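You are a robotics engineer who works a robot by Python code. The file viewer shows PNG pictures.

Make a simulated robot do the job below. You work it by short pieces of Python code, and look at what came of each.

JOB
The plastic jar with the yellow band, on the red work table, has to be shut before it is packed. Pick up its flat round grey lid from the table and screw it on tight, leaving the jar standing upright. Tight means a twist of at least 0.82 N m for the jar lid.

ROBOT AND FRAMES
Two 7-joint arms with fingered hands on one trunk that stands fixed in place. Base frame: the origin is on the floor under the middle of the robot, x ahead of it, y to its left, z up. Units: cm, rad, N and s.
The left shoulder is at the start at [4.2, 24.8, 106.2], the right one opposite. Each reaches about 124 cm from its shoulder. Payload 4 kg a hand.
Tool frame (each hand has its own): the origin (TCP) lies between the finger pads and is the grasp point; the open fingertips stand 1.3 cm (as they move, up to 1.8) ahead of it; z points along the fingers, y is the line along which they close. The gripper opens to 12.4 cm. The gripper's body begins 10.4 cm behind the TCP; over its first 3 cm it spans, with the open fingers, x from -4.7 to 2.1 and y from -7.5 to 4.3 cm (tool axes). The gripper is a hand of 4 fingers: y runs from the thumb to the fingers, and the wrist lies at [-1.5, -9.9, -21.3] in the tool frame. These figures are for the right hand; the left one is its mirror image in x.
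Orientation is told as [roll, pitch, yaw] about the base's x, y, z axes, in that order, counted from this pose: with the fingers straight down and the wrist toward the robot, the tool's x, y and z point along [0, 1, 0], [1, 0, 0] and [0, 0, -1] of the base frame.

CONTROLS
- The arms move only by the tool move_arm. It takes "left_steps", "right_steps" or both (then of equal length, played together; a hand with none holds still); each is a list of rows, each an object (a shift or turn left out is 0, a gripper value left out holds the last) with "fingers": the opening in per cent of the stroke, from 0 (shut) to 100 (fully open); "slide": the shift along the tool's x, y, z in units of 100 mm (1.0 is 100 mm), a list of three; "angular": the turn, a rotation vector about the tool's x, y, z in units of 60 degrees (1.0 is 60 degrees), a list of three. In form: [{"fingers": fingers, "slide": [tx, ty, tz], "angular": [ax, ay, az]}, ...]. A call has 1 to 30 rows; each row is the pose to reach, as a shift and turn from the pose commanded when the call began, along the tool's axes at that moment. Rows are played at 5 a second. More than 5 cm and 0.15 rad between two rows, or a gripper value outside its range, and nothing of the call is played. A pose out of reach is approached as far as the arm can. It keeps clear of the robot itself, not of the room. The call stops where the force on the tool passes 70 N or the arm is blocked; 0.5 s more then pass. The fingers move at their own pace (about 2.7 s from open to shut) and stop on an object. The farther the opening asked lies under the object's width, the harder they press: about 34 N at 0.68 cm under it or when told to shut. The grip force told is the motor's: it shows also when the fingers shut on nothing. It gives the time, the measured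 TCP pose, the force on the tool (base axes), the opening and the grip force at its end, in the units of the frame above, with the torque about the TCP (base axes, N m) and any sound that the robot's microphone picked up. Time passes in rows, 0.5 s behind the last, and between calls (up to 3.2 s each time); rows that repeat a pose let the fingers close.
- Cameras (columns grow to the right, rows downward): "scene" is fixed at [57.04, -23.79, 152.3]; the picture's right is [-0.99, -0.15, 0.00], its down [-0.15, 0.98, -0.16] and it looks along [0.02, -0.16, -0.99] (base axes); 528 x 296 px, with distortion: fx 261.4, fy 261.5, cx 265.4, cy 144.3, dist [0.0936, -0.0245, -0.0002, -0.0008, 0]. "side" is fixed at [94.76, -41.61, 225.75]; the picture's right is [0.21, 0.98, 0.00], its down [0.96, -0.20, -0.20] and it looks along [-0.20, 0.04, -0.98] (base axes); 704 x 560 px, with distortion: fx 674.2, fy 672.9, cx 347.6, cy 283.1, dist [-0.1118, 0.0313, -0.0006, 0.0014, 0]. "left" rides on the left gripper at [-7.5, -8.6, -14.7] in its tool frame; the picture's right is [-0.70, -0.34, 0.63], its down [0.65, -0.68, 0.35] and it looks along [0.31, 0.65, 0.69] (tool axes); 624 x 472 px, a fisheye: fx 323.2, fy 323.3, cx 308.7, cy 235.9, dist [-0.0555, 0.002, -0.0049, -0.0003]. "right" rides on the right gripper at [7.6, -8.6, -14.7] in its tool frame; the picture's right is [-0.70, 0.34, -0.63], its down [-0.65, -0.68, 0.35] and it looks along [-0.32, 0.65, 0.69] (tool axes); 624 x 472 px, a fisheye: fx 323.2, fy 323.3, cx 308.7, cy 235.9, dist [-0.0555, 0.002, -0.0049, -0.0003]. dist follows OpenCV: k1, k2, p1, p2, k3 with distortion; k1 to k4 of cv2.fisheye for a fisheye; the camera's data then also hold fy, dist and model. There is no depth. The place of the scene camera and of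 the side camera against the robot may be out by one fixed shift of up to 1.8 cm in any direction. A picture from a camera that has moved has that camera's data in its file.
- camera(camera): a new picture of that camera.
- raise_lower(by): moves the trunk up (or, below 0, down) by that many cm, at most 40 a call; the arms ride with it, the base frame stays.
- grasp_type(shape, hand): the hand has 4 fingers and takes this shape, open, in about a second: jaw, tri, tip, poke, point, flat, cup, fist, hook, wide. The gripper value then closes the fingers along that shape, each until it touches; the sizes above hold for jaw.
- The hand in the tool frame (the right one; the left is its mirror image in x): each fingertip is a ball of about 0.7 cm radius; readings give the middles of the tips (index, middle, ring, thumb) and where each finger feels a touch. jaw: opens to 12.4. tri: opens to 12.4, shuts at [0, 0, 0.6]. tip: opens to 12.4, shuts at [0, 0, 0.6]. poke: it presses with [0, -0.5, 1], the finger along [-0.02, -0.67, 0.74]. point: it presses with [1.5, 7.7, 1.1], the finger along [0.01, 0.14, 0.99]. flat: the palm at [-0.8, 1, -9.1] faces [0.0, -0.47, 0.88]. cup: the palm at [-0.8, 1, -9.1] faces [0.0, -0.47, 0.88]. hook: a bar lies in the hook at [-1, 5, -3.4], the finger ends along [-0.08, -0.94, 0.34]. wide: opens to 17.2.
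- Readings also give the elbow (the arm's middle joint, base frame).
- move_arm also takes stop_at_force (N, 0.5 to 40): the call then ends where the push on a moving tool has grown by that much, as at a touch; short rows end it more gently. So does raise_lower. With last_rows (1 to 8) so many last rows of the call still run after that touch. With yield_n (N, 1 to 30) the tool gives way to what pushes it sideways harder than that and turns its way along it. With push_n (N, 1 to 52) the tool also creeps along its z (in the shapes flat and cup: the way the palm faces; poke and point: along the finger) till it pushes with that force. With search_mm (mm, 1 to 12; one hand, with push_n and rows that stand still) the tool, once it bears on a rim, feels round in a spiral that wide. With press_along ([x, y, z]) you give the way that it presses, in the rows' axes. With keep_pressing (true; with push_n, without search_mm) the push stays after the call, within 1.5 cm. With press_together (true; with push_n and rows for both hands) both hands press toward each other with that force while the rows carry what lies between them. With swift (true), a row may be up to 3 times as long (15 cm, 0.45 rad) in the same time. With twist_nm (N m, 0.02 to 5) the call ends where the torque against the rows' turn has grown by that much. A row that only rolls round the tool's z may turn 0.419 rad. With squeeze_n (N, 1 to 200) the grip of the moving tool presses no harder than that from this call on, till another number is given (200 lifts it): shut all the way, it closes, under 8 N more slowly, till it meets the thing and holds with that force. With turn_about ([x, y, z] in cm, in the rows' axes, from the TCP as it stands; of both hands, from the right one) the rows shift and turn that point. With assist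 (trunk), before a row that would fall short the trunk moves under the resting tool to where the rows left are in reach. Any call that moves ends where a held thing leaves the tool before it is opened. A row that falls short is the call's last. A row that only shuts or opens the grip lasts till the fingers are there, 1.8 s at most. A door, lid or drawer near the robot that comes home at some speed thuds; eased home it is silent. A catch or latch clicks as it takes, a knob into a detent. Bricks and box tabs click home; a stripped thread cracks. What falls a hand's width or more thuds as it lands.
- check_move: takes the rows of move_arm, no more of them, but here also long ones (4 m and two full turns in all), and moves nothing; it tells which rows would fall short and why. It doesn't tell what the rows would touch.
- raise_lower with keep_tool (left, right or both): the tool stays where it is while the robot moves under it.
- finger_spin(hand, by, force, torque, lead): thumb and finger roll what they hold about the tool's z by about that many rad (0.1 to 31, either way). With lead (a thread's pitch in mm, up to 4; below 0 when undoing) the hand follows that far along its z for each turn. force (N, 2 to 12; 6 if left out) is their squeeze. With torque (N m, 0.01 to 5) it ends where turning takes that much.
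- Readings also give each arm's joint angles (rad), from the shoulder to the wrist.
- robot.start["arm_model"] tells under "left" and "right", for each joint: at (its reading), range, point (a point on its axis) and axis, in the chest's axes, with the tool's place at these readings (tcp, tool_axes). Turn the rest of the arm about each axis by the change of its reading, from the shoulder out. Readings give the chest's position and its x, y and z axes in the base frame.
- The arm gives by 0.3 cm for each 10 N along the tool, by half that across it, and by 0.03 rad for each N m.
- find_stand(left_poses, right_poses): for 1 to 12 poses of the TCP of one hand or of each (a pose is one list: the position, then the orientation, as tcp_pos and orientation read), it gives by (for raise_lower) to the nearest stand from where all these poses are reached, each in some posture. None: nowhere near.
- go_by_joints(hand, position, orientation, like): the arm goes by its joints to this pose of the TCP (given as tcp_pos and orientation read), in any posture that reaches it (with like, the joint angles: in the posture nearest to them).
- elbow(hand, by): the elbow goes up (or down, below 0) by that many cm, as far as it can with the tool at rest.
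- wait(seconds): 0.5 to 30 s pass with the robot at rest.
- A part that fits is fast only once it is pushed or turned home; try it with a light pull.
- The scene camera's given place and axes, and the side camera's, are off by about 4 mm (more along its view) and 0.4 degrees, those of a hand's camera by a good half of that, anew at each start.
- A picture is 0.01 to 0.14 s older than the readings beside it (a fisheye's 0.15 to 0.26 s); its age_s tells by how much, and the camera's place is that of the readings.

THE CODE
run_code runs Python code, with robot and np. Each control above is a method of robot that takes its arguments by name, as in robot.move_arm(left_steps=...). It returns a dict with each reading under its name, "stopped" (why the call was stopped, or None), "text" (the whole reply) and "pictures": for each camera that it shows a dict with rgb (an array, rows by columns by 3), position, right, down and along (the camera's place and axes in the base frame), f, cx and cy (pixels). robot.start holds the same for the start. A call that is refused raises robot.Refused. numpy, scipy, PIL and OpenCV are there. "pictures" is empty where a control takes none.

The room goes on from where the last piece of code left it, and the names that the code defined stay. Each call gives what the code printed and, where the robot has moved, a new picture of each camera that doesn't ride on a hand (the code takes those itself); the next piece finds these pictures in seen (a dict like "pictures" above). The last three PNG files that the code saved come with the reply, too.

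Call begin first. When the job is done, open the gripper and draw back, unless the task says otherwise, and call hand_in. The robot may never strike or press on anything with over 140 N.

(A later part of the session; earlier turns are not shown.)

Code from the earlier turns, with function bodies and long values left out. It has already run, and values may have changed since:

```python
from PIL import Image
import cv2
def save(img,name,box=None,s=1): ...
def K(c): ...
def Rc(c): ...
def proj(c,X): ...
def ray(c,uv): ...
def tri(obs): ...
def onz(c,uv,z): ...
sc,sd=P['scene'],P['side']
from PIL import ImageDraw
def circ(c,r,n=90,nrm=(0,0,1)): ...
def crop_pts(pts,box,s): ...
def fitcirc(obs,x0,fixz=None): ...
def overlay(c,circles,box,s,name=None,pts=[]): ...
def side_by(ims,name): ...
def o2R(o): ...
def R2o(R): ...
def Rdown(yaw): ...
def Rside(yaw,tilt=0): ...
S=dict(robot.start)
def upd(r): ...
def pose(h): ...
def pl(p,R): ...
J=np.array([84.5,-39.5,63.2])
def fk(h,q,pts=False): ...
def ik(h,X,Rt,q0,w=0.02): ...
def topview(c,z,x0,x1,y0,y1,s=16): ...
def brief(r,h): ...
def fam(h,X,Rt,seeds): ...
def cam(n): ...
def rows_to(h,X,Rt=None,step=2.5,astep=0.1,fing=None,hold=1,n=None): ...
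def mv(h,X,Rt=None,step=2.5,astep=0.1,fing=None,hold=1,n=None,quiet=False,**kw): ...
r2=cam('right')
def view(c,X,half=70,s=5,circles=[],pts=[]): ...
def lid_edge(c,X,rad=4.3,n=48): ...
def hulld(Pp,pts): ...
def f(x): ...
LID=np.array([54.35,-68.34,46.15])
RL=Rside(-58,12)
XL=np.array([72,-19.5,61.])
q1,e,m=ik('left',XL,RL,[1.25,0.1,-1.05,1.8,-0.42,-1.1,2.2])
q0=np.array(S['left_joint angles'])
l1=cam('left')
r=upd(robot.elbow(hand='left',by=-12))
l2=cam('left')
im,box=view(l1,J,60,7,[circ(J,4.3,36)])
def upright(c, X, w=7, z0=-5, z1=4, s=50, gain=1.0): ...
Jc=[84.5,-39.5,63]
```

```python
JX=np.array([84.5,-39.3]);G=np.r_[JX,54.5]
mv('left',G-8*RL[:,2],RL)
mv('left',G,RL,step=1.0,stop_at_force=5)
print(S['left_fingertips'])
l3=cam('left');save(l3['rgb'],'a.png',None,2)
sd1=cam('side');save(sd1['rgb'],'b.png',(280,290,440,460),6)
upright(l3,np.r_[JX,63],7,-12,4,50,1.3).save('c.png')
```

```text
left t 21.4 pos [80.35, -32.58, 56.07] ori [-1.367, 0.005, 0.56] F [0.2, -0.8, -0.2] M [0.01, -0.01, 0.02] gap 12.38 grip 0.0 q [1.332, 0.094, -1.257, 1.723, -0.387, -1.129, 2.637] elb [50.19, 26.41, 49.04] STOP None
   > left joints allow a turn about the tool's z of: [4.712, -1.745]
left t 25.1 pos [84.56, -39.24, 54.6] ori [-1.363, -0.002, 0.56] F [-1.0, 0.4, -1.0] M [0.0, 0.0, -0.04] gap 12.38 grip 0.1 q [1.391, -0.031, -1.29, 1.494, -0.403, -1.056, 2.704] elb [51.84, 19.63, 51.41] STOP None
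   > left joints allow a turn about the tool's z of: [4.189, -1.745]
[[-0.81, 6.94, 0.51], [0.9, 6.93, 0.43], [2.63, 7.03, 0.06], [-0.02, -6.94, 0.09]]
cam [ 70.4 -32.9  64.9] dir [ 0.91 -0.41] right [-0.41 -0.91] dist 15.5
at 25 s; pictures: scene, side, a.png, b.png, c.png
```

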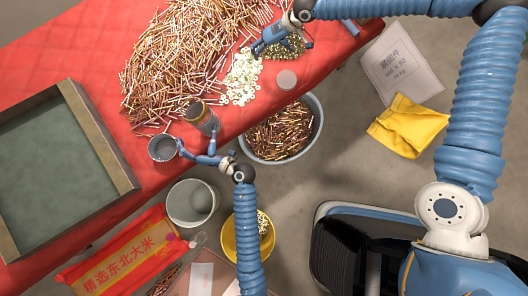

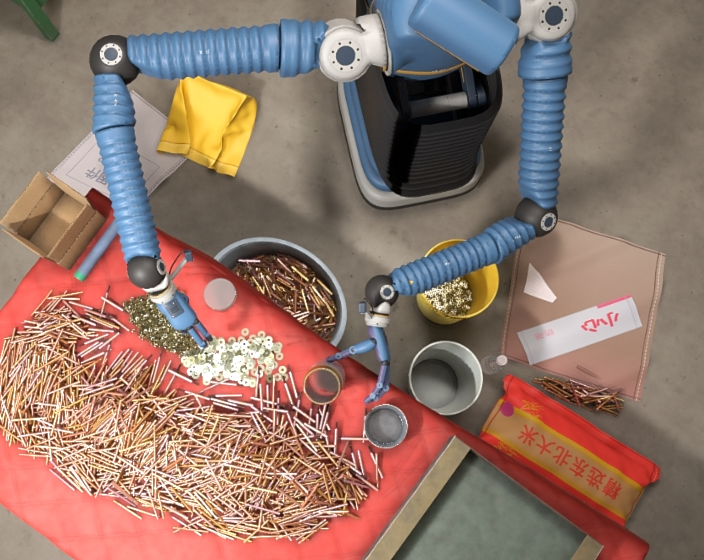

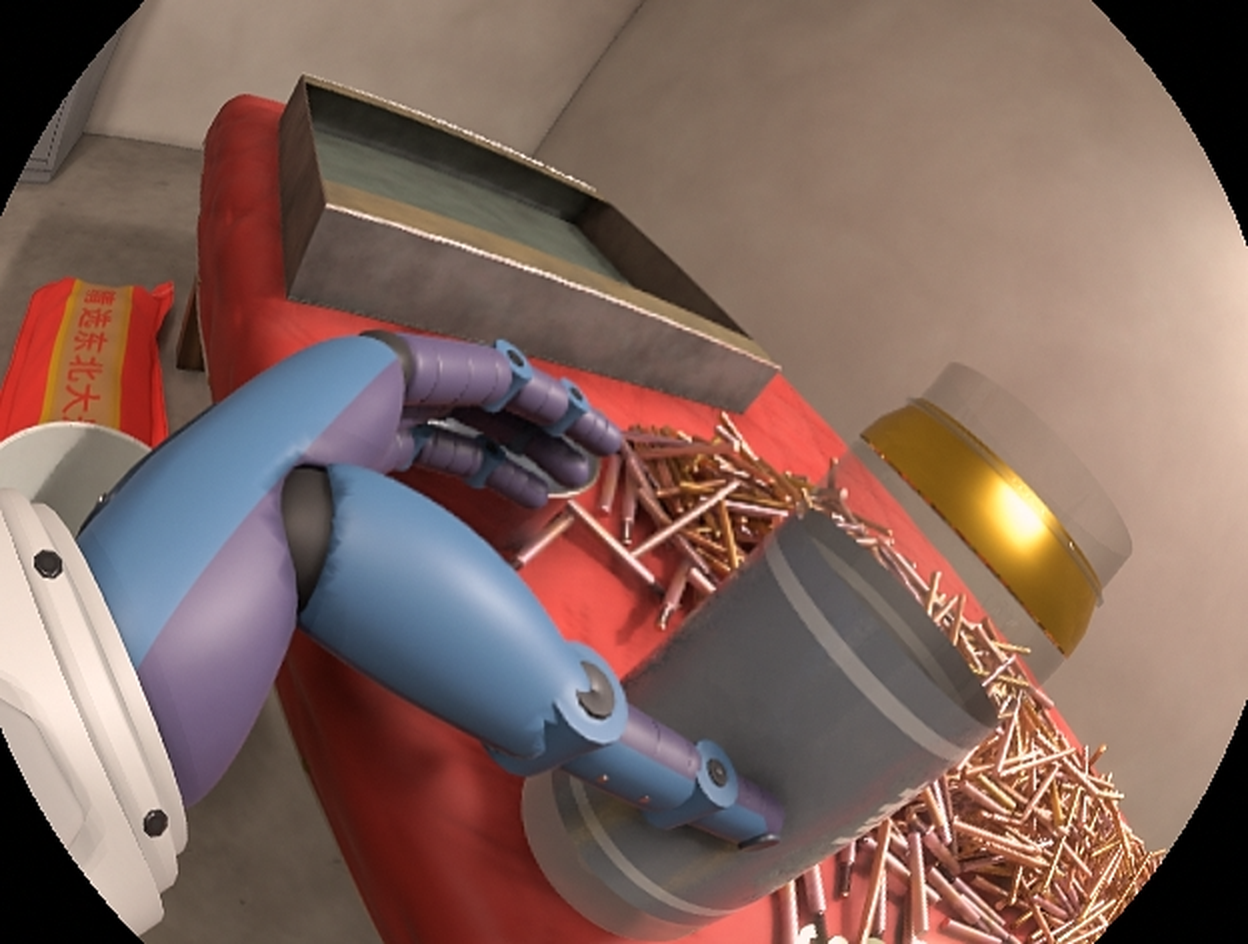

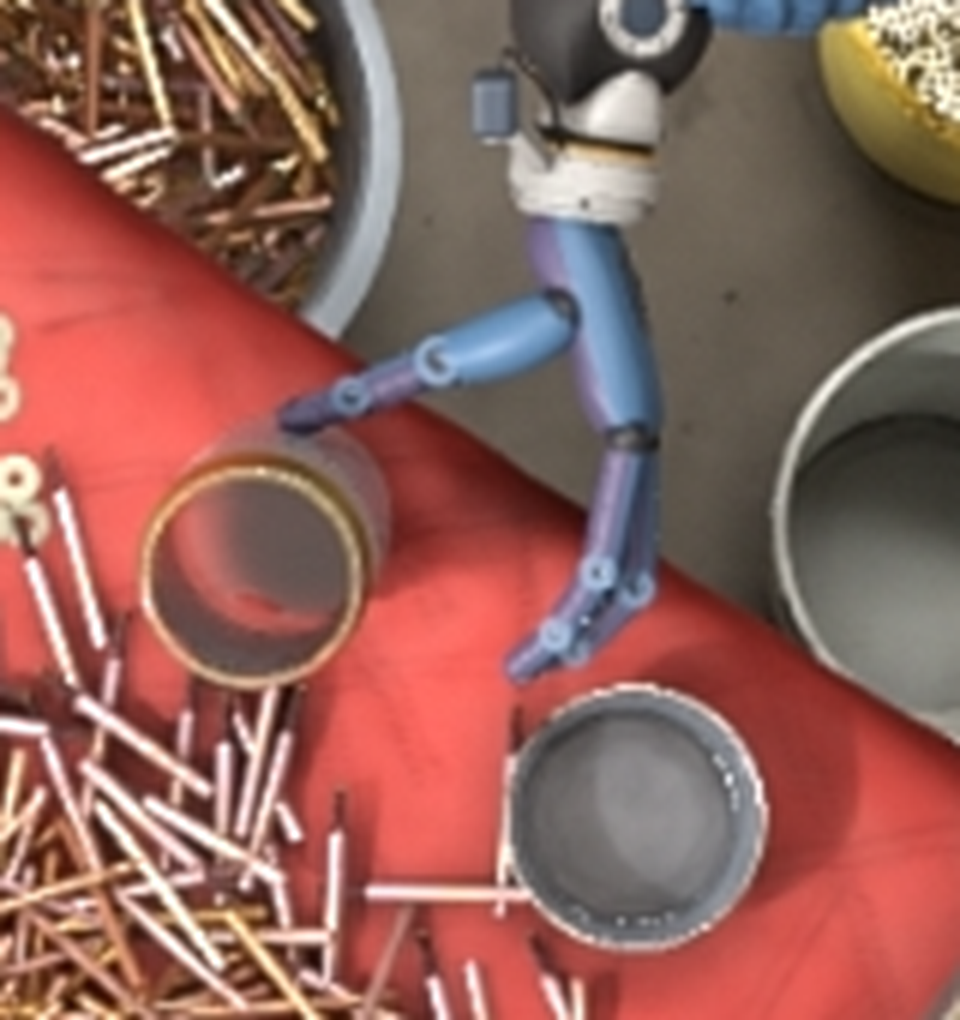

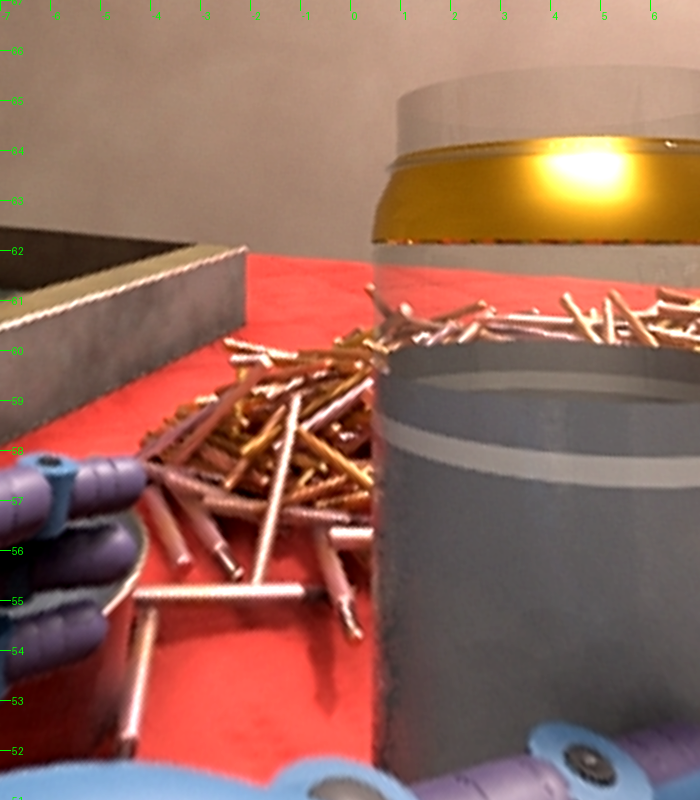

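```python
print(proj(sd,[[84.5,-39.3,45],[84.5,-39.3,63.1]]))
print('top now',onz(sd1,(322.1,385.7),63.1),'was',onz(sd,(346.6,377.4),63.1))
p,R=pose('left')
mv('left',p-4.5*RL[:,2],None,n=28,hold=2)
l4=cam('left');sd2=cam('side')
save(l4['rgb'],'a.png',None,2);save(sd2['rgb'],'b.png',(280,290,440,460),6)
```

```text
[[348.12 383.11]
 [348.18 378.71]]
top now [ 84.84 -45.76  63.1 ] was [ 84.11 -39.61  63.1 ]
left t 31.2 pos [82.28, -35.65, 55.43] ori [-1.361, -0.001, 0.56] F [0.7, 0.6, -0.4] M [0.0, 0.04, 0.02] gap 12.38 grip 0.0 q [1.398, 0.051, -1.318, 1.621, -0.375, -1.115, 2.709] elb [52.01, 24.18, 51.91] STOP None
   > left joints allow a turn about the tool's z of: [4.538, -1.745]
at 31 s; pictures: scene, side, a.png, b.png
```

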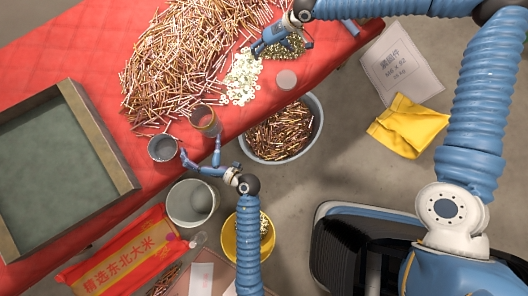

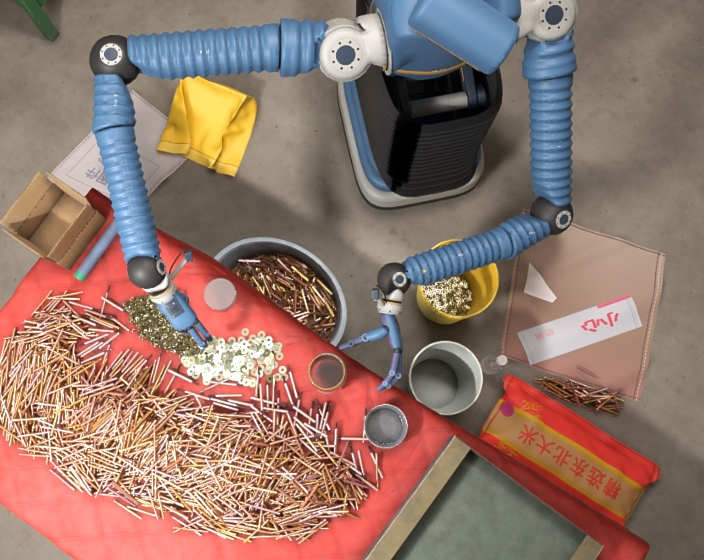

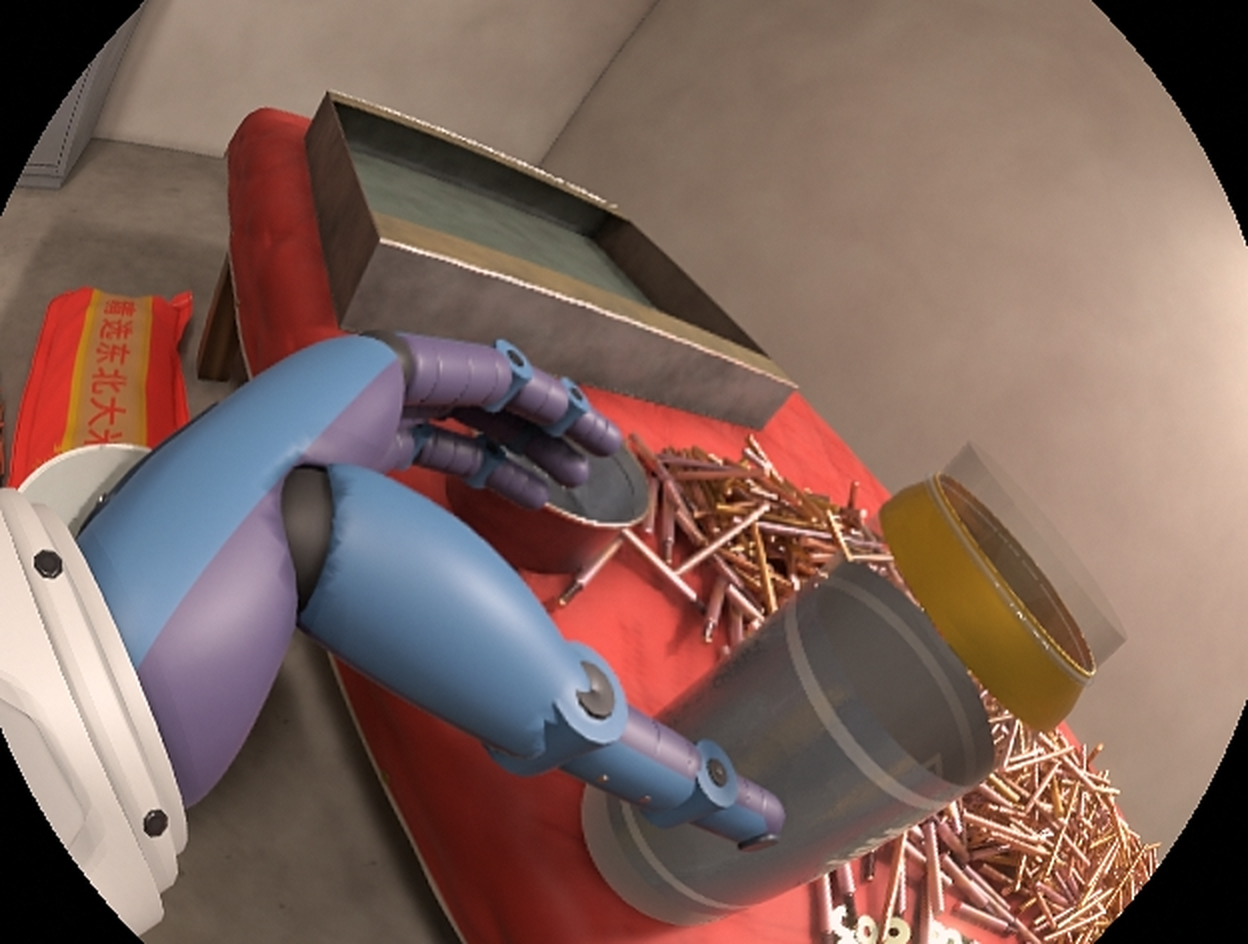

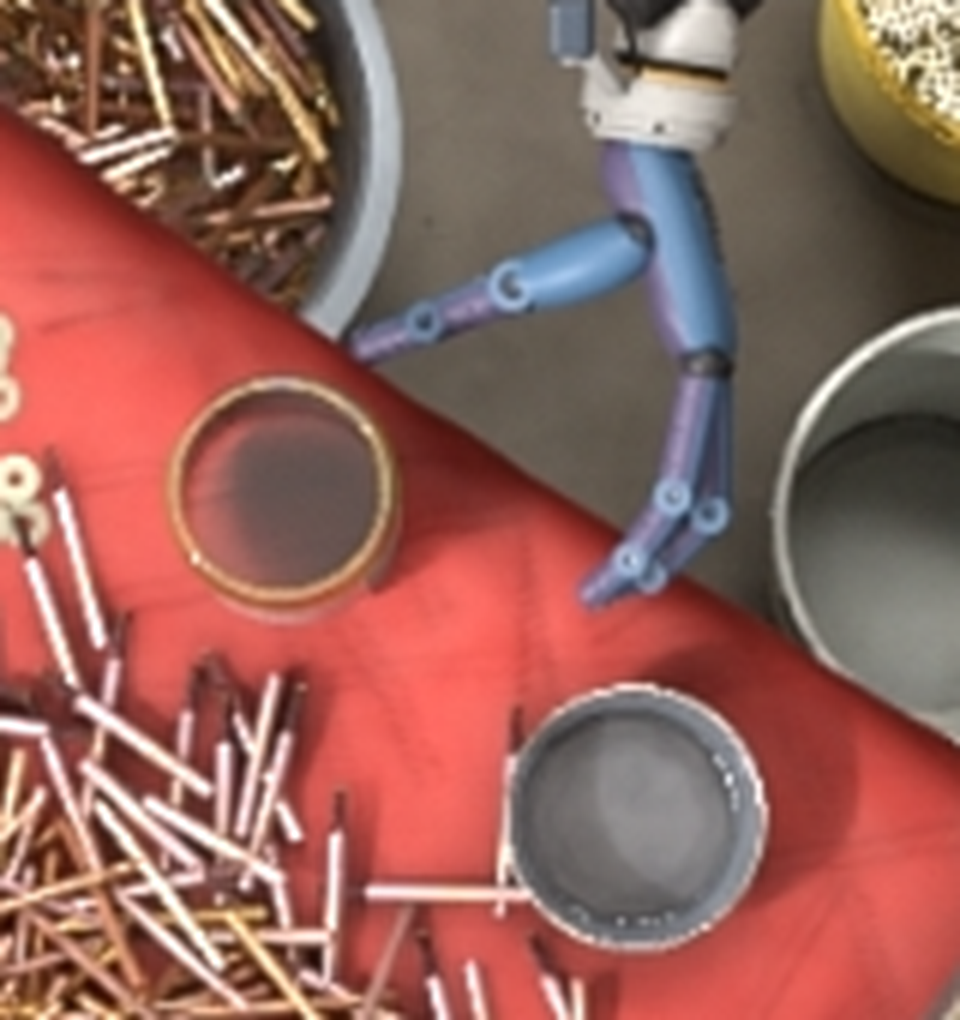

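```python
a=onz(sd2,(326.8,371.3),63.1)+[0.39,0.31,0];print(a)
JX=a[:2]
r4=cam('right');save(r4['rgb'],'b.png')
side_by([upright(l4,np.r_[JX,63],7,-20,4,40,1.3),upright(r4,np.r_[JX,63],7,-20,4,40,1.3)],'a.png')
```

```text
[ 82.08 -43.65  63.1 ]
cam [ 68.1 -29.4  65.8] dir [ 0.7  -0.71] right [-0.71 -0.7 ] dist 20.0
cam [ 50.4 -70.6  69.4] dir [0.76 0.65] right [ 0.65 -0.76] dist 41.5
at 31 s; pictures: b.png, a.png
```

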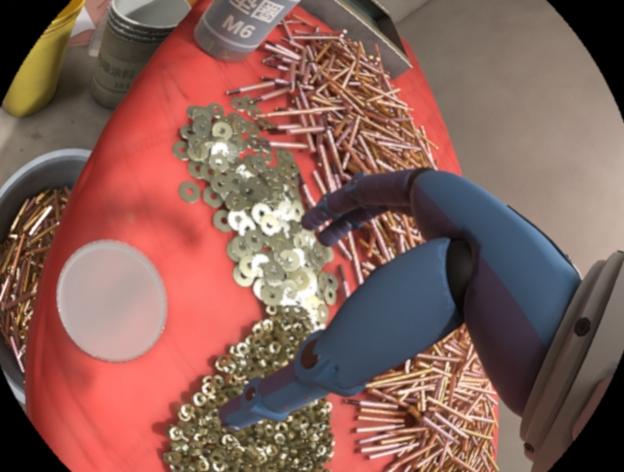

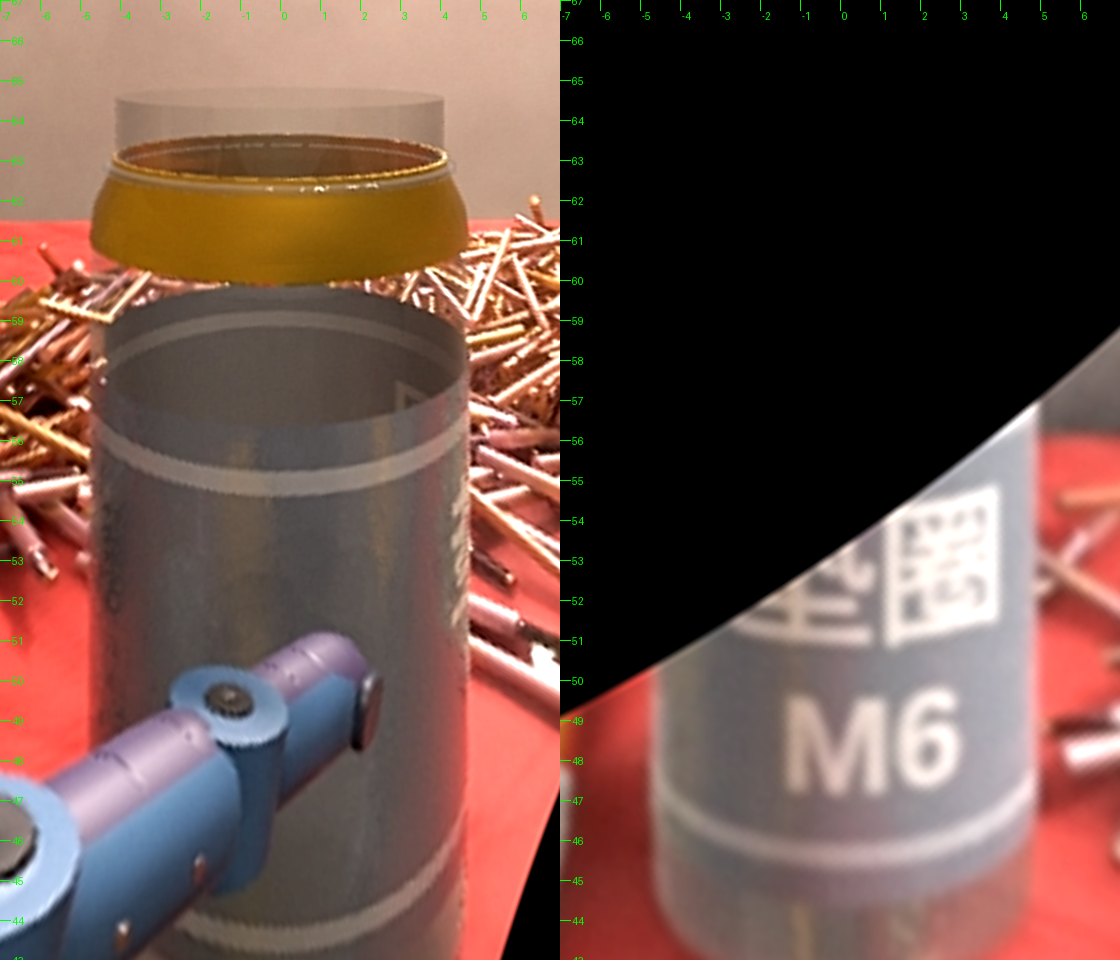

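```python
JX=np.array([82.1,-43.7]);G=np.r_[JX,54.5]
tmpl=sd2['rgb'][351:392,306:348].copy()
def jarshift():
    c=cam('side');m=cv2.matchTemplate(c['rgb'][311:432,266:388],tmpl,cv2.TM_CCOEFF_NORMED);_,v,_,loc=cv2.minMaxLoc(m)
    return (loc[0]-40,loc[1]-40),round(v,2)
for d in (8,5.5,3,1.5,0):
    mv('left',G-d*RL[:,2],RL,step=1.0,quiet=True)
    sh=jarshift();print(d,S['left_tcp_pos'],S['left_wrist_force'],sh)
    if max(abs(sh[0][0]),abs(sh[0][1]))>1: break
brief(S,'left')
l5=cam('left');sd3=cam('side')
save(l5['rgb'],'a.png',None,2);save(sd3['rgb'],'b.png',(270,290,430,460),6)
```

```text
8 [77.88, -37.11, 56.13] [0.1, 0.6, -0.3] ((0, 0), 1.0)
5.5 [79.26, -38.99, 55.63] [-0.2, -0.2, 0.2] ((0, 0), 0.99)
3 [80.6, -41.26, 55.08] [0.3, -0.9, -0.2] ((0, 0), 0.99)
1.5 [81.37, -42.36, 54.98] [0.4, 0.1, 0.1] ((0, 0), 0.99)
0 [81.92, -43.81, 54.35] [-0.9, 0.6, -0.1] ((0, 0), 0.92)
left t 37.1 pos [81.92, -43.81, 54.35] ori [-1.358, -0.001, 0.562] F [-0.9, 0.6, -0.1] M [0.01, 0.0, 0.0] gap 12.38 grip 0.2 q [1.499, -0.089, -1.442, 1.449, -0.353, -1.143, 2.84] elb [54.2, 16.7, 55.62] STOP None
   > left joints allow a turn about the tool's z of: [3.491, -1.571]
at 37 s; pictures: scene, side, a.png, b.png
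```

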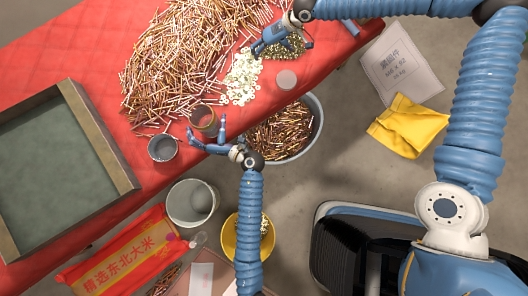

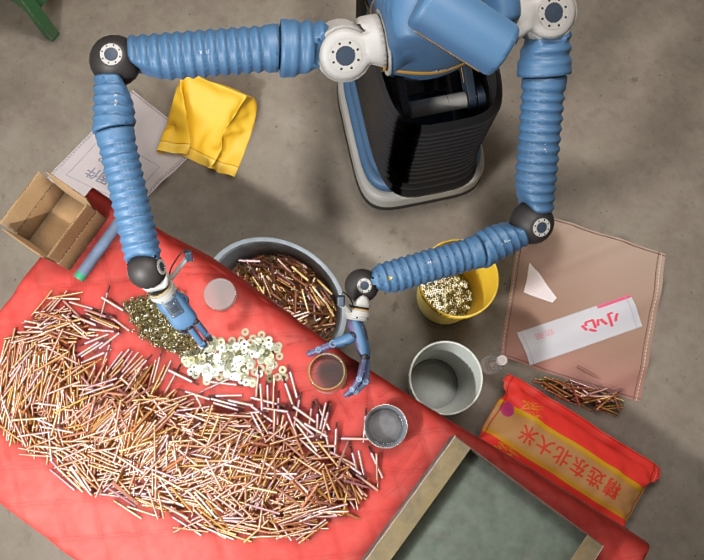

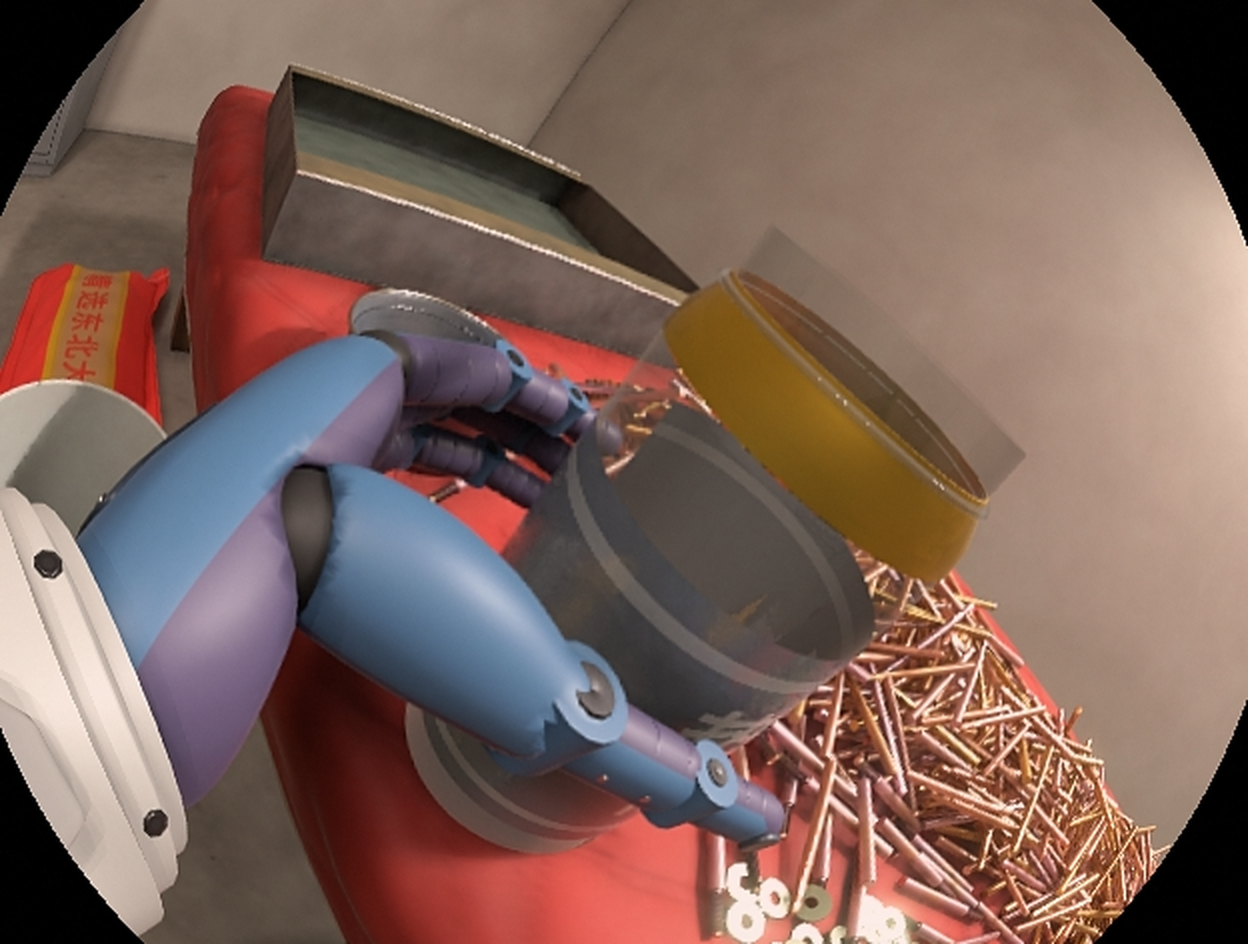

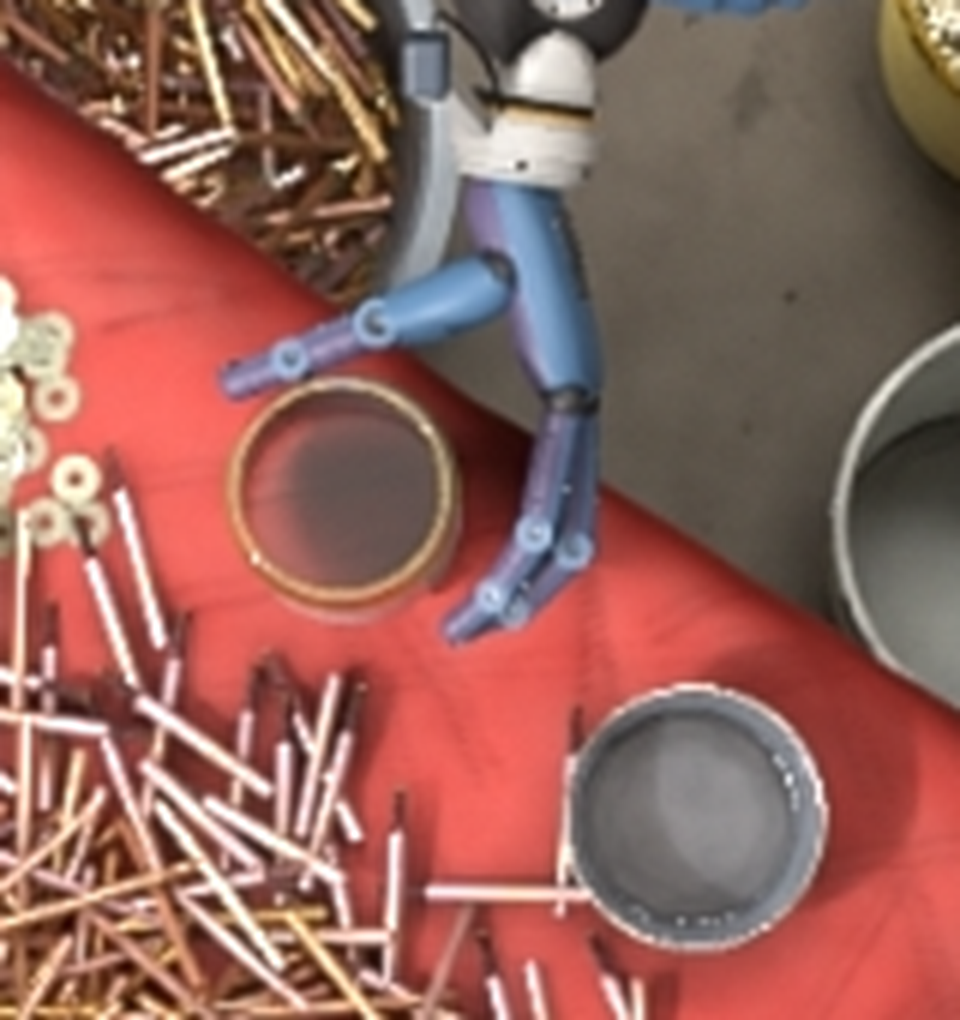

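```python
def grip(h,vals,**kw):
    r=upd(robot.move_arm(**{h+'_steps':[{'fingers':float(v)} for v in vals]},**kw));brief(r,h);print('   tips',r[h+'_fingertips']);return r
grip('left',[94,88,84,84]);print(jarshift())
grip('left',[80,78,76,74,72,72],squeeze_n=8);print(jarshift())
l6=cam('left');sd4=cam('side')
side_by([upright(l5,np.r_[JX,63],7,-12,4,50,1.3),upright(l6,np.r_[JX,63],7,-12,4,50,1.3)],'a.png');save(sd4['rgb'],'b.png',(270,290,430,460),6)
```

```text
left t 38.7 pos [81.91, -43.83, 54.35] ori [-1.358, -0.001, 0.562] F [0.2, 0.2, 0.0] M [0.02, 0.03, 0.02] gap 10.45 grip 0.0 q [1.499, -0.089, -1.442, 1.449, -0.353, -1.143, 2.84] elb [54.2, 16.7, 55.62] STOP None
   > left joints allow a turn about the tool's z of: [3.491, -1.571]
   tips [[-0.81, 5.9, 0.51], [0.97, 5.95, 0.51], [2.52, 6.05, -0.11], [0.02, -5.9, 0.37]]
((0, 1), 0.83)
left t 41.4 pos [81.91, -43.82, 54.34] ori [-1.358, -0.001, 0.562] F [-0.3, -0.3, -0.1] M [0.01, -0.05, -0.02] gap 9.13 grip 0.9 q [1.499, -0.089, -1.442, 1.449, -0.353, -1.143, 2.84] elb [54.33, 16.41, 55.74] STOP None
   > left_touch: [[-0.82, 4.88, 0.53], [0.94, 4.82, 0.46], [2.55, 4.74, -0.02], [-0.29, -3.59, -1.56]]
   > left joints allow a turn about the tool's z of: [3.491, -1.571]
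   tips [[-0.8, 5.37, 0.49], [0.92, 5.44, 0.53], [2.51, 5.33, 0.05], [-0.08, -5.71, 0.44]]
((0, 2), 0.85)
cam [ 68.  -37.6  65. ] dir [ 0.92 -0.39] right [-0.39 -0.92] dist 15.4
cam [ 68.  -37.6  65. ] dir [ 0.92 -0.39] right [-0.39 -0.92] dist 15.4
at 41 s; pictures: scene, side, a.png, b.png
```

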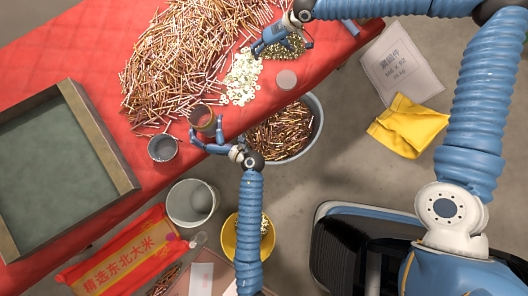

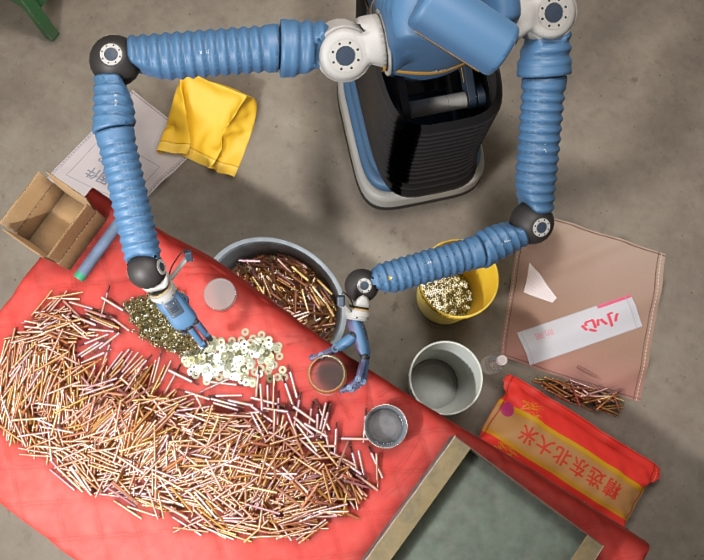

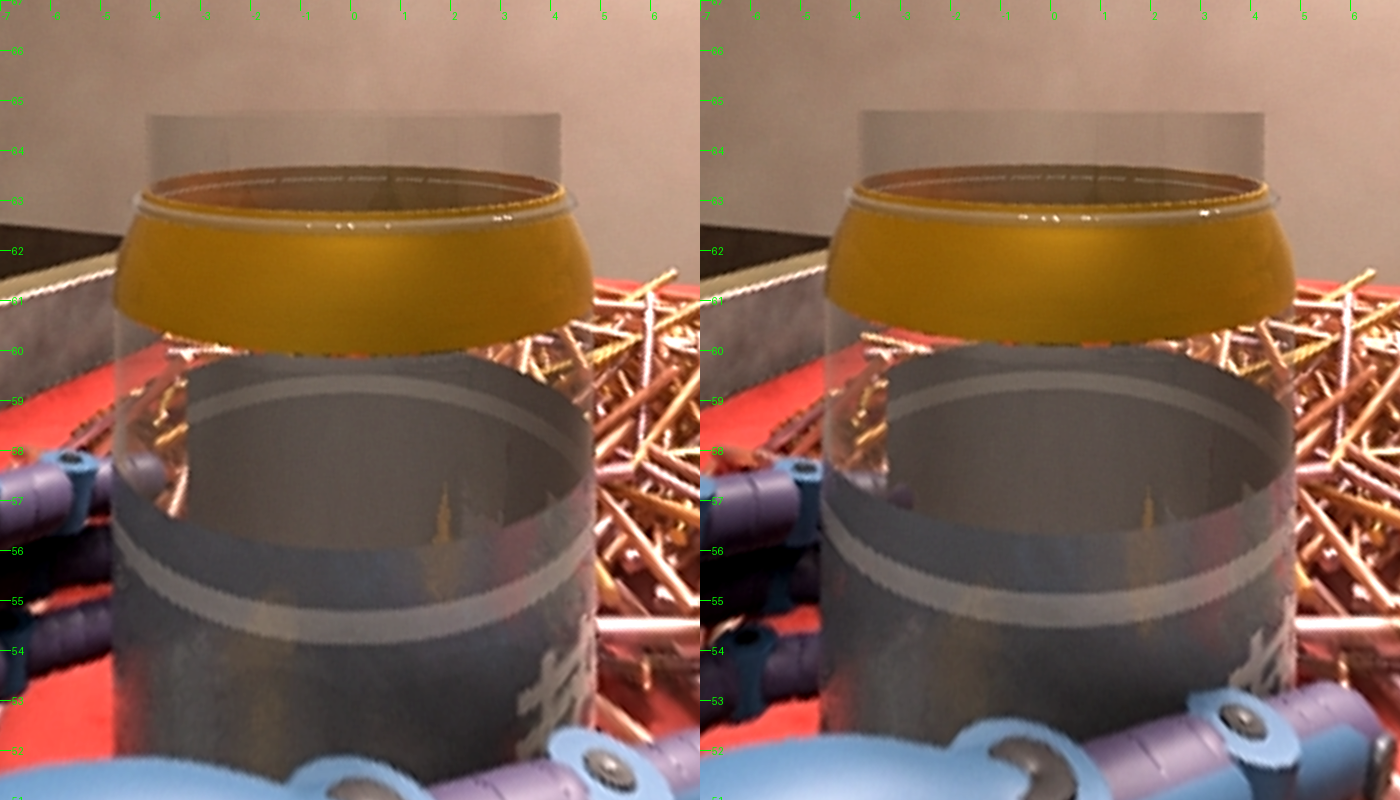

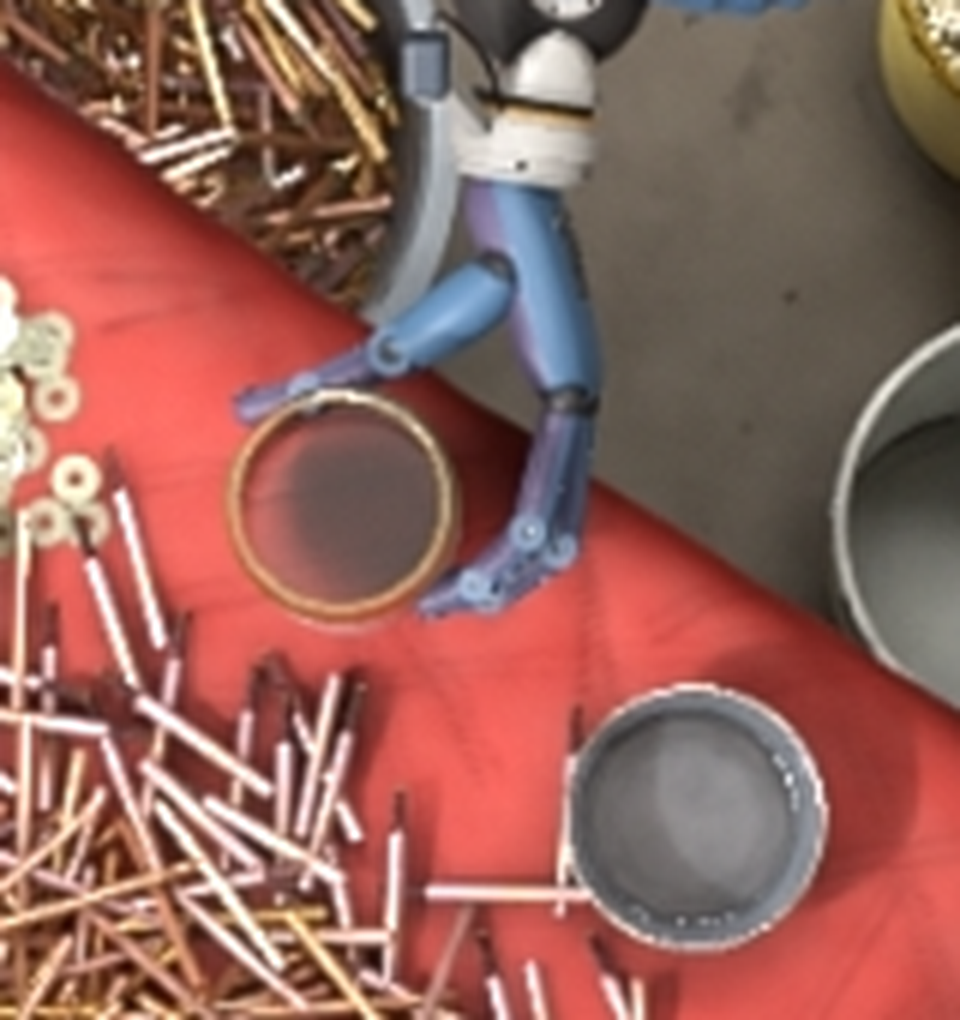

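```python
grip('left',[80,88,100,100]);print(jarshift())
zh=RL[:,2].copy();zh[2]=0;zh/=np.linalg.norm(zh)
G2=np.r_[JX,54.3]+1.2*zh-0.8*RL[:,1]
mv('left',G2,RL,step=0.4);print(jarshift())
grip('left',[92,86,86]);print(jarshift())
grip('left',[83,80,78,76,74,72,72],squeeze_n=8);print(jarshift())
l6=cam('left');sd4=cam('side')
upright(l6,np.r_[JX,63],7,-12,4,50,1.3).save('a.png');save(sd4['rgb'],'b.png',(270,290,430,460),6)
```

```text
left t 43.4 pos [81.94, -43.79, 54.34] ori [-1.358, -0.001, 0.562] F [1.6, 0.7, -0.5] M [0.0, -0.01, 0.01] gap 12.37 grip 0.1 q [1.499, -0.087, -1.442, 1.449, -0.353, -1.143, 2.84] elb [53.96, 16.72, 55.82] STOP None
   > left joints allow a turn about the tool's z of: [3.491, -1.571]
   tips [[-0.83, 6.9, 0.52], [0.91, 6.86, 0.45], [2.53, 7.02, 0.06], [-0.01, -6.9, 0.1]]
((0, 1), 0.93)
left t 44.6 pos [82.19, -45.04, 54.27] ori [-1.358, -0.001, 0.562] F [-0.2, 1.0, 0.8] M [-0.01, -0.05, 0.01] gap 12.37 grip 0.1 q [1.504, -0.113, -1.447, 1.414, -0.353, -1.136, 2.848] elb [54.33, 15.38, 56.17] STOP None
   > left joints allow a turn about the tool's z of: [3.491, -1.571]
((0, 1), 0.87)
left t 46.1 pos [82.05, -45.15, 54.35] ori [-1.358, -0.001, 0.562] F [-0.2, -0.4, 0.0] M [0.0, -0.02, -0.03] gap 10.51 grip 0.0 q [1.503, -0.113, -1.447, 1.414, -0.354, -1.136, 2.848] elb [54.33, 15.38, 56.17] STOP None
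   > left joints allow a turn about the tool's z of: [3.491, -1.571]
   tips [[-0.8, 5.9, 0.44], [0.86, 5.98, 0.49], [2.66, 6.25, -0.02], [-0.01, -5.81, 0.5]]
((0, 1), 0.79)
left t 48.2 pos [82.05, -45.15, 54.37] ori [-1.358, -0.001, 0.562] F [0.6, -0.3, 0.3] M [0.01, 0.02, -0.02] gap 9.36 grip 8.0 q [1.503, -0.113, -1.447, 1.414, -0.354, -1.136, 2.848] elb [54.33, 15.38, 56.17] STOP None
   > left_touch: [[-0.73, 5.05, 0.2], [0.9, 5.08, 0.5], -, [-0.15, -3.97, -1.9]]
   > left joints allow a turn about the tool's z of: [3.491, -1.571]
   tips [[-0.81, 5.25, 0.44], [0.9, 5.62, 0.48], [2.52, 5.7, 0.06], [0.01, -4.94, 0.79]]
((0, 0), 0.82)
cam [ 68.  -38.9  64.6] dir [ 0.95 -0.32] right [-0.32 -0.95] dist 14.9
at 48 s; pictures: scene, side, a.png, b.png
```

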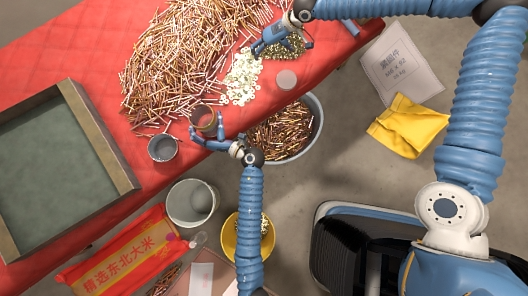

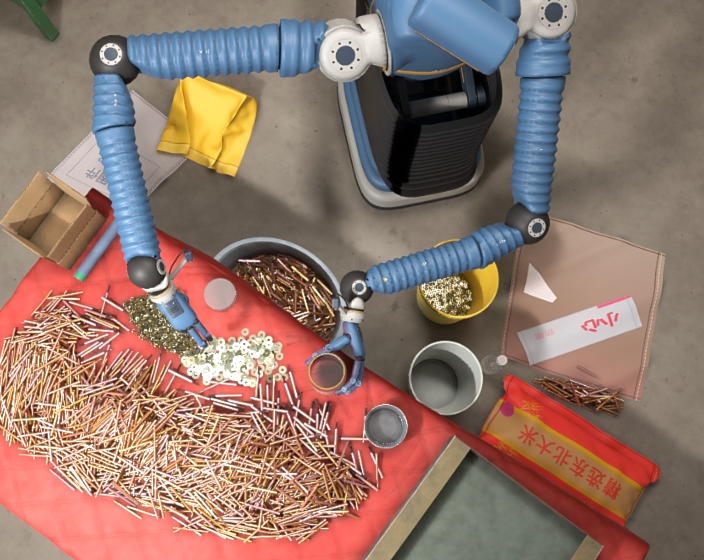

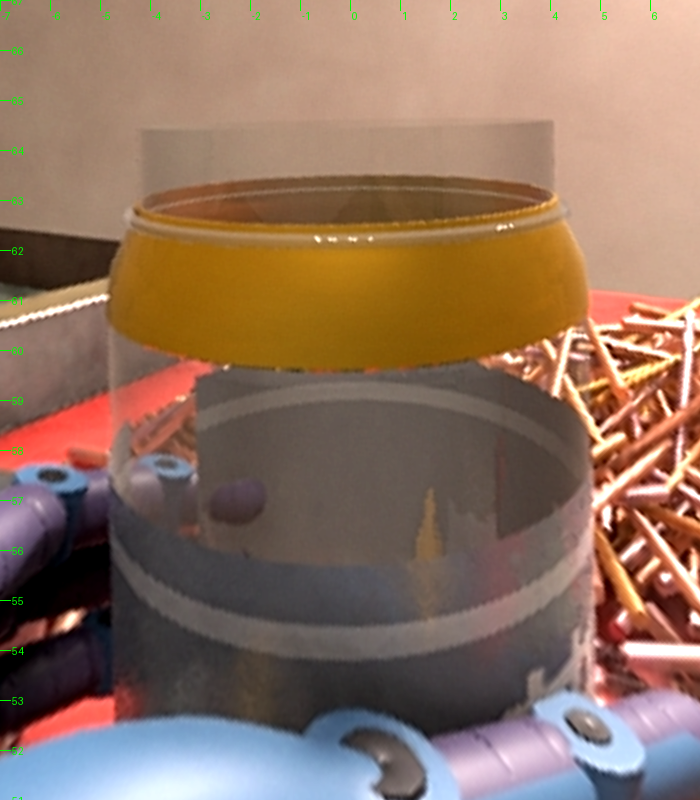

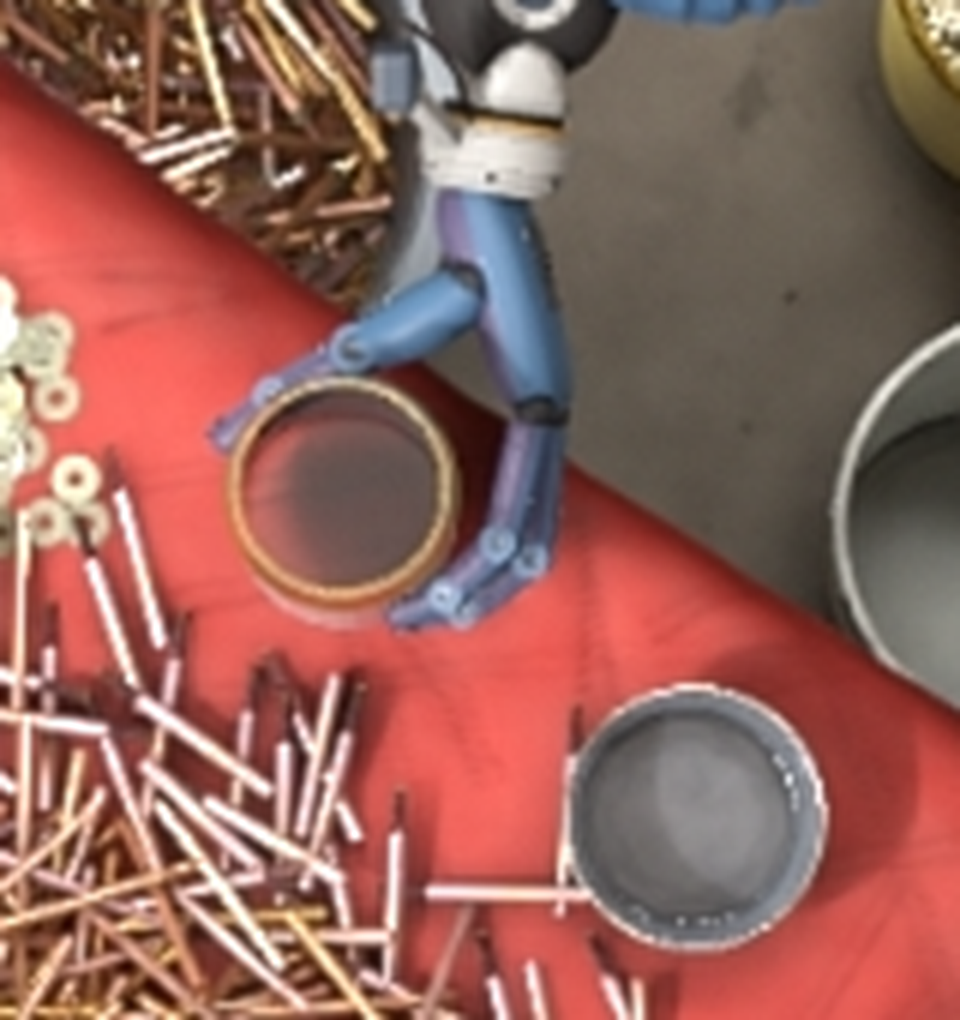

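```python
grip('left',[66,60,60,60],squeeze_n=28);print(jarshift())
l7=cam('left');upright(l7,np.r_[JX,63],7,-12,4,50,1.3).save('a.png')
RP=Rdown(20)
mv('right',[LID[0],LID[1],51.5],RP,fing=90)
print(S['right_fingertips'])
r5=cam('right')
view(r5,LID,110,4,[circ(LID,4.44,60),circ(LID-[0,0,1.33],4.44,60)])[0].save('b.png')
```

```text
left t 49.1 pos [82.04, -45.14, 54.36] ori [-1.356, -0.001, 0.562] F [-0.1, -0.5, 0.0] M [0.04, 0.04, 0.01] gap 10.15 grip 28.0 q [1.504, -0.113, -1.447, 1.414, -0.353, -1.138, 2.847] elb [54.33, 15.38, 56.17] STOP None
   > left_touch: [[-0.85, 5.12, 0.24], [0.88, 5.08, 0.54], [2.56, 5.12, 0.05], [-0.18, -3.84, -1.91]]
   > left joints allow a turn about the tool's z of: [3.491, -1.571]
   tips [[-0.81, 5.25, 0.44], [0.9, 5.62, 0.48], [2.61, 5.49, 0.03], [0.05, -4.71, 0.79]]
((0, 0), 0.8)
cam [ 68.  -38.9  64.6] dir [ 0.95 -0.32] right [-0.32 -0.95] dist 14.9
right t 51.2 pos [54.56, -68.29, 51.68] ori [0.0, 0.002, 0.346] F [0.2, 0.4, 0.0] M [0.0, 0.04, -0.04] gap 11.05 grip 0.0 q [1.278, 1.906, -1.185, 2.009, 1.88, -0.52, -0.384] elb [1.5, -74.85, 93.2] STOP None
   > left_touch: [[-0.8, 5.14, 0.21], [0.85, 5.08, 0.59], [2.6, 5.06, 0.03], [-0.13, -3.93, -1.81]]
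   > right joints allow a turn about the tool's z of: [0.175, -2.967]
[[0.87, 6.19, 0.53], [-0.89, 6.39, 0.48], [-2.42, -0.94, -6.66], [0.02, -6.4, 0.37]]
at 51 s; pictures: scene, side, a.png, b.png
```

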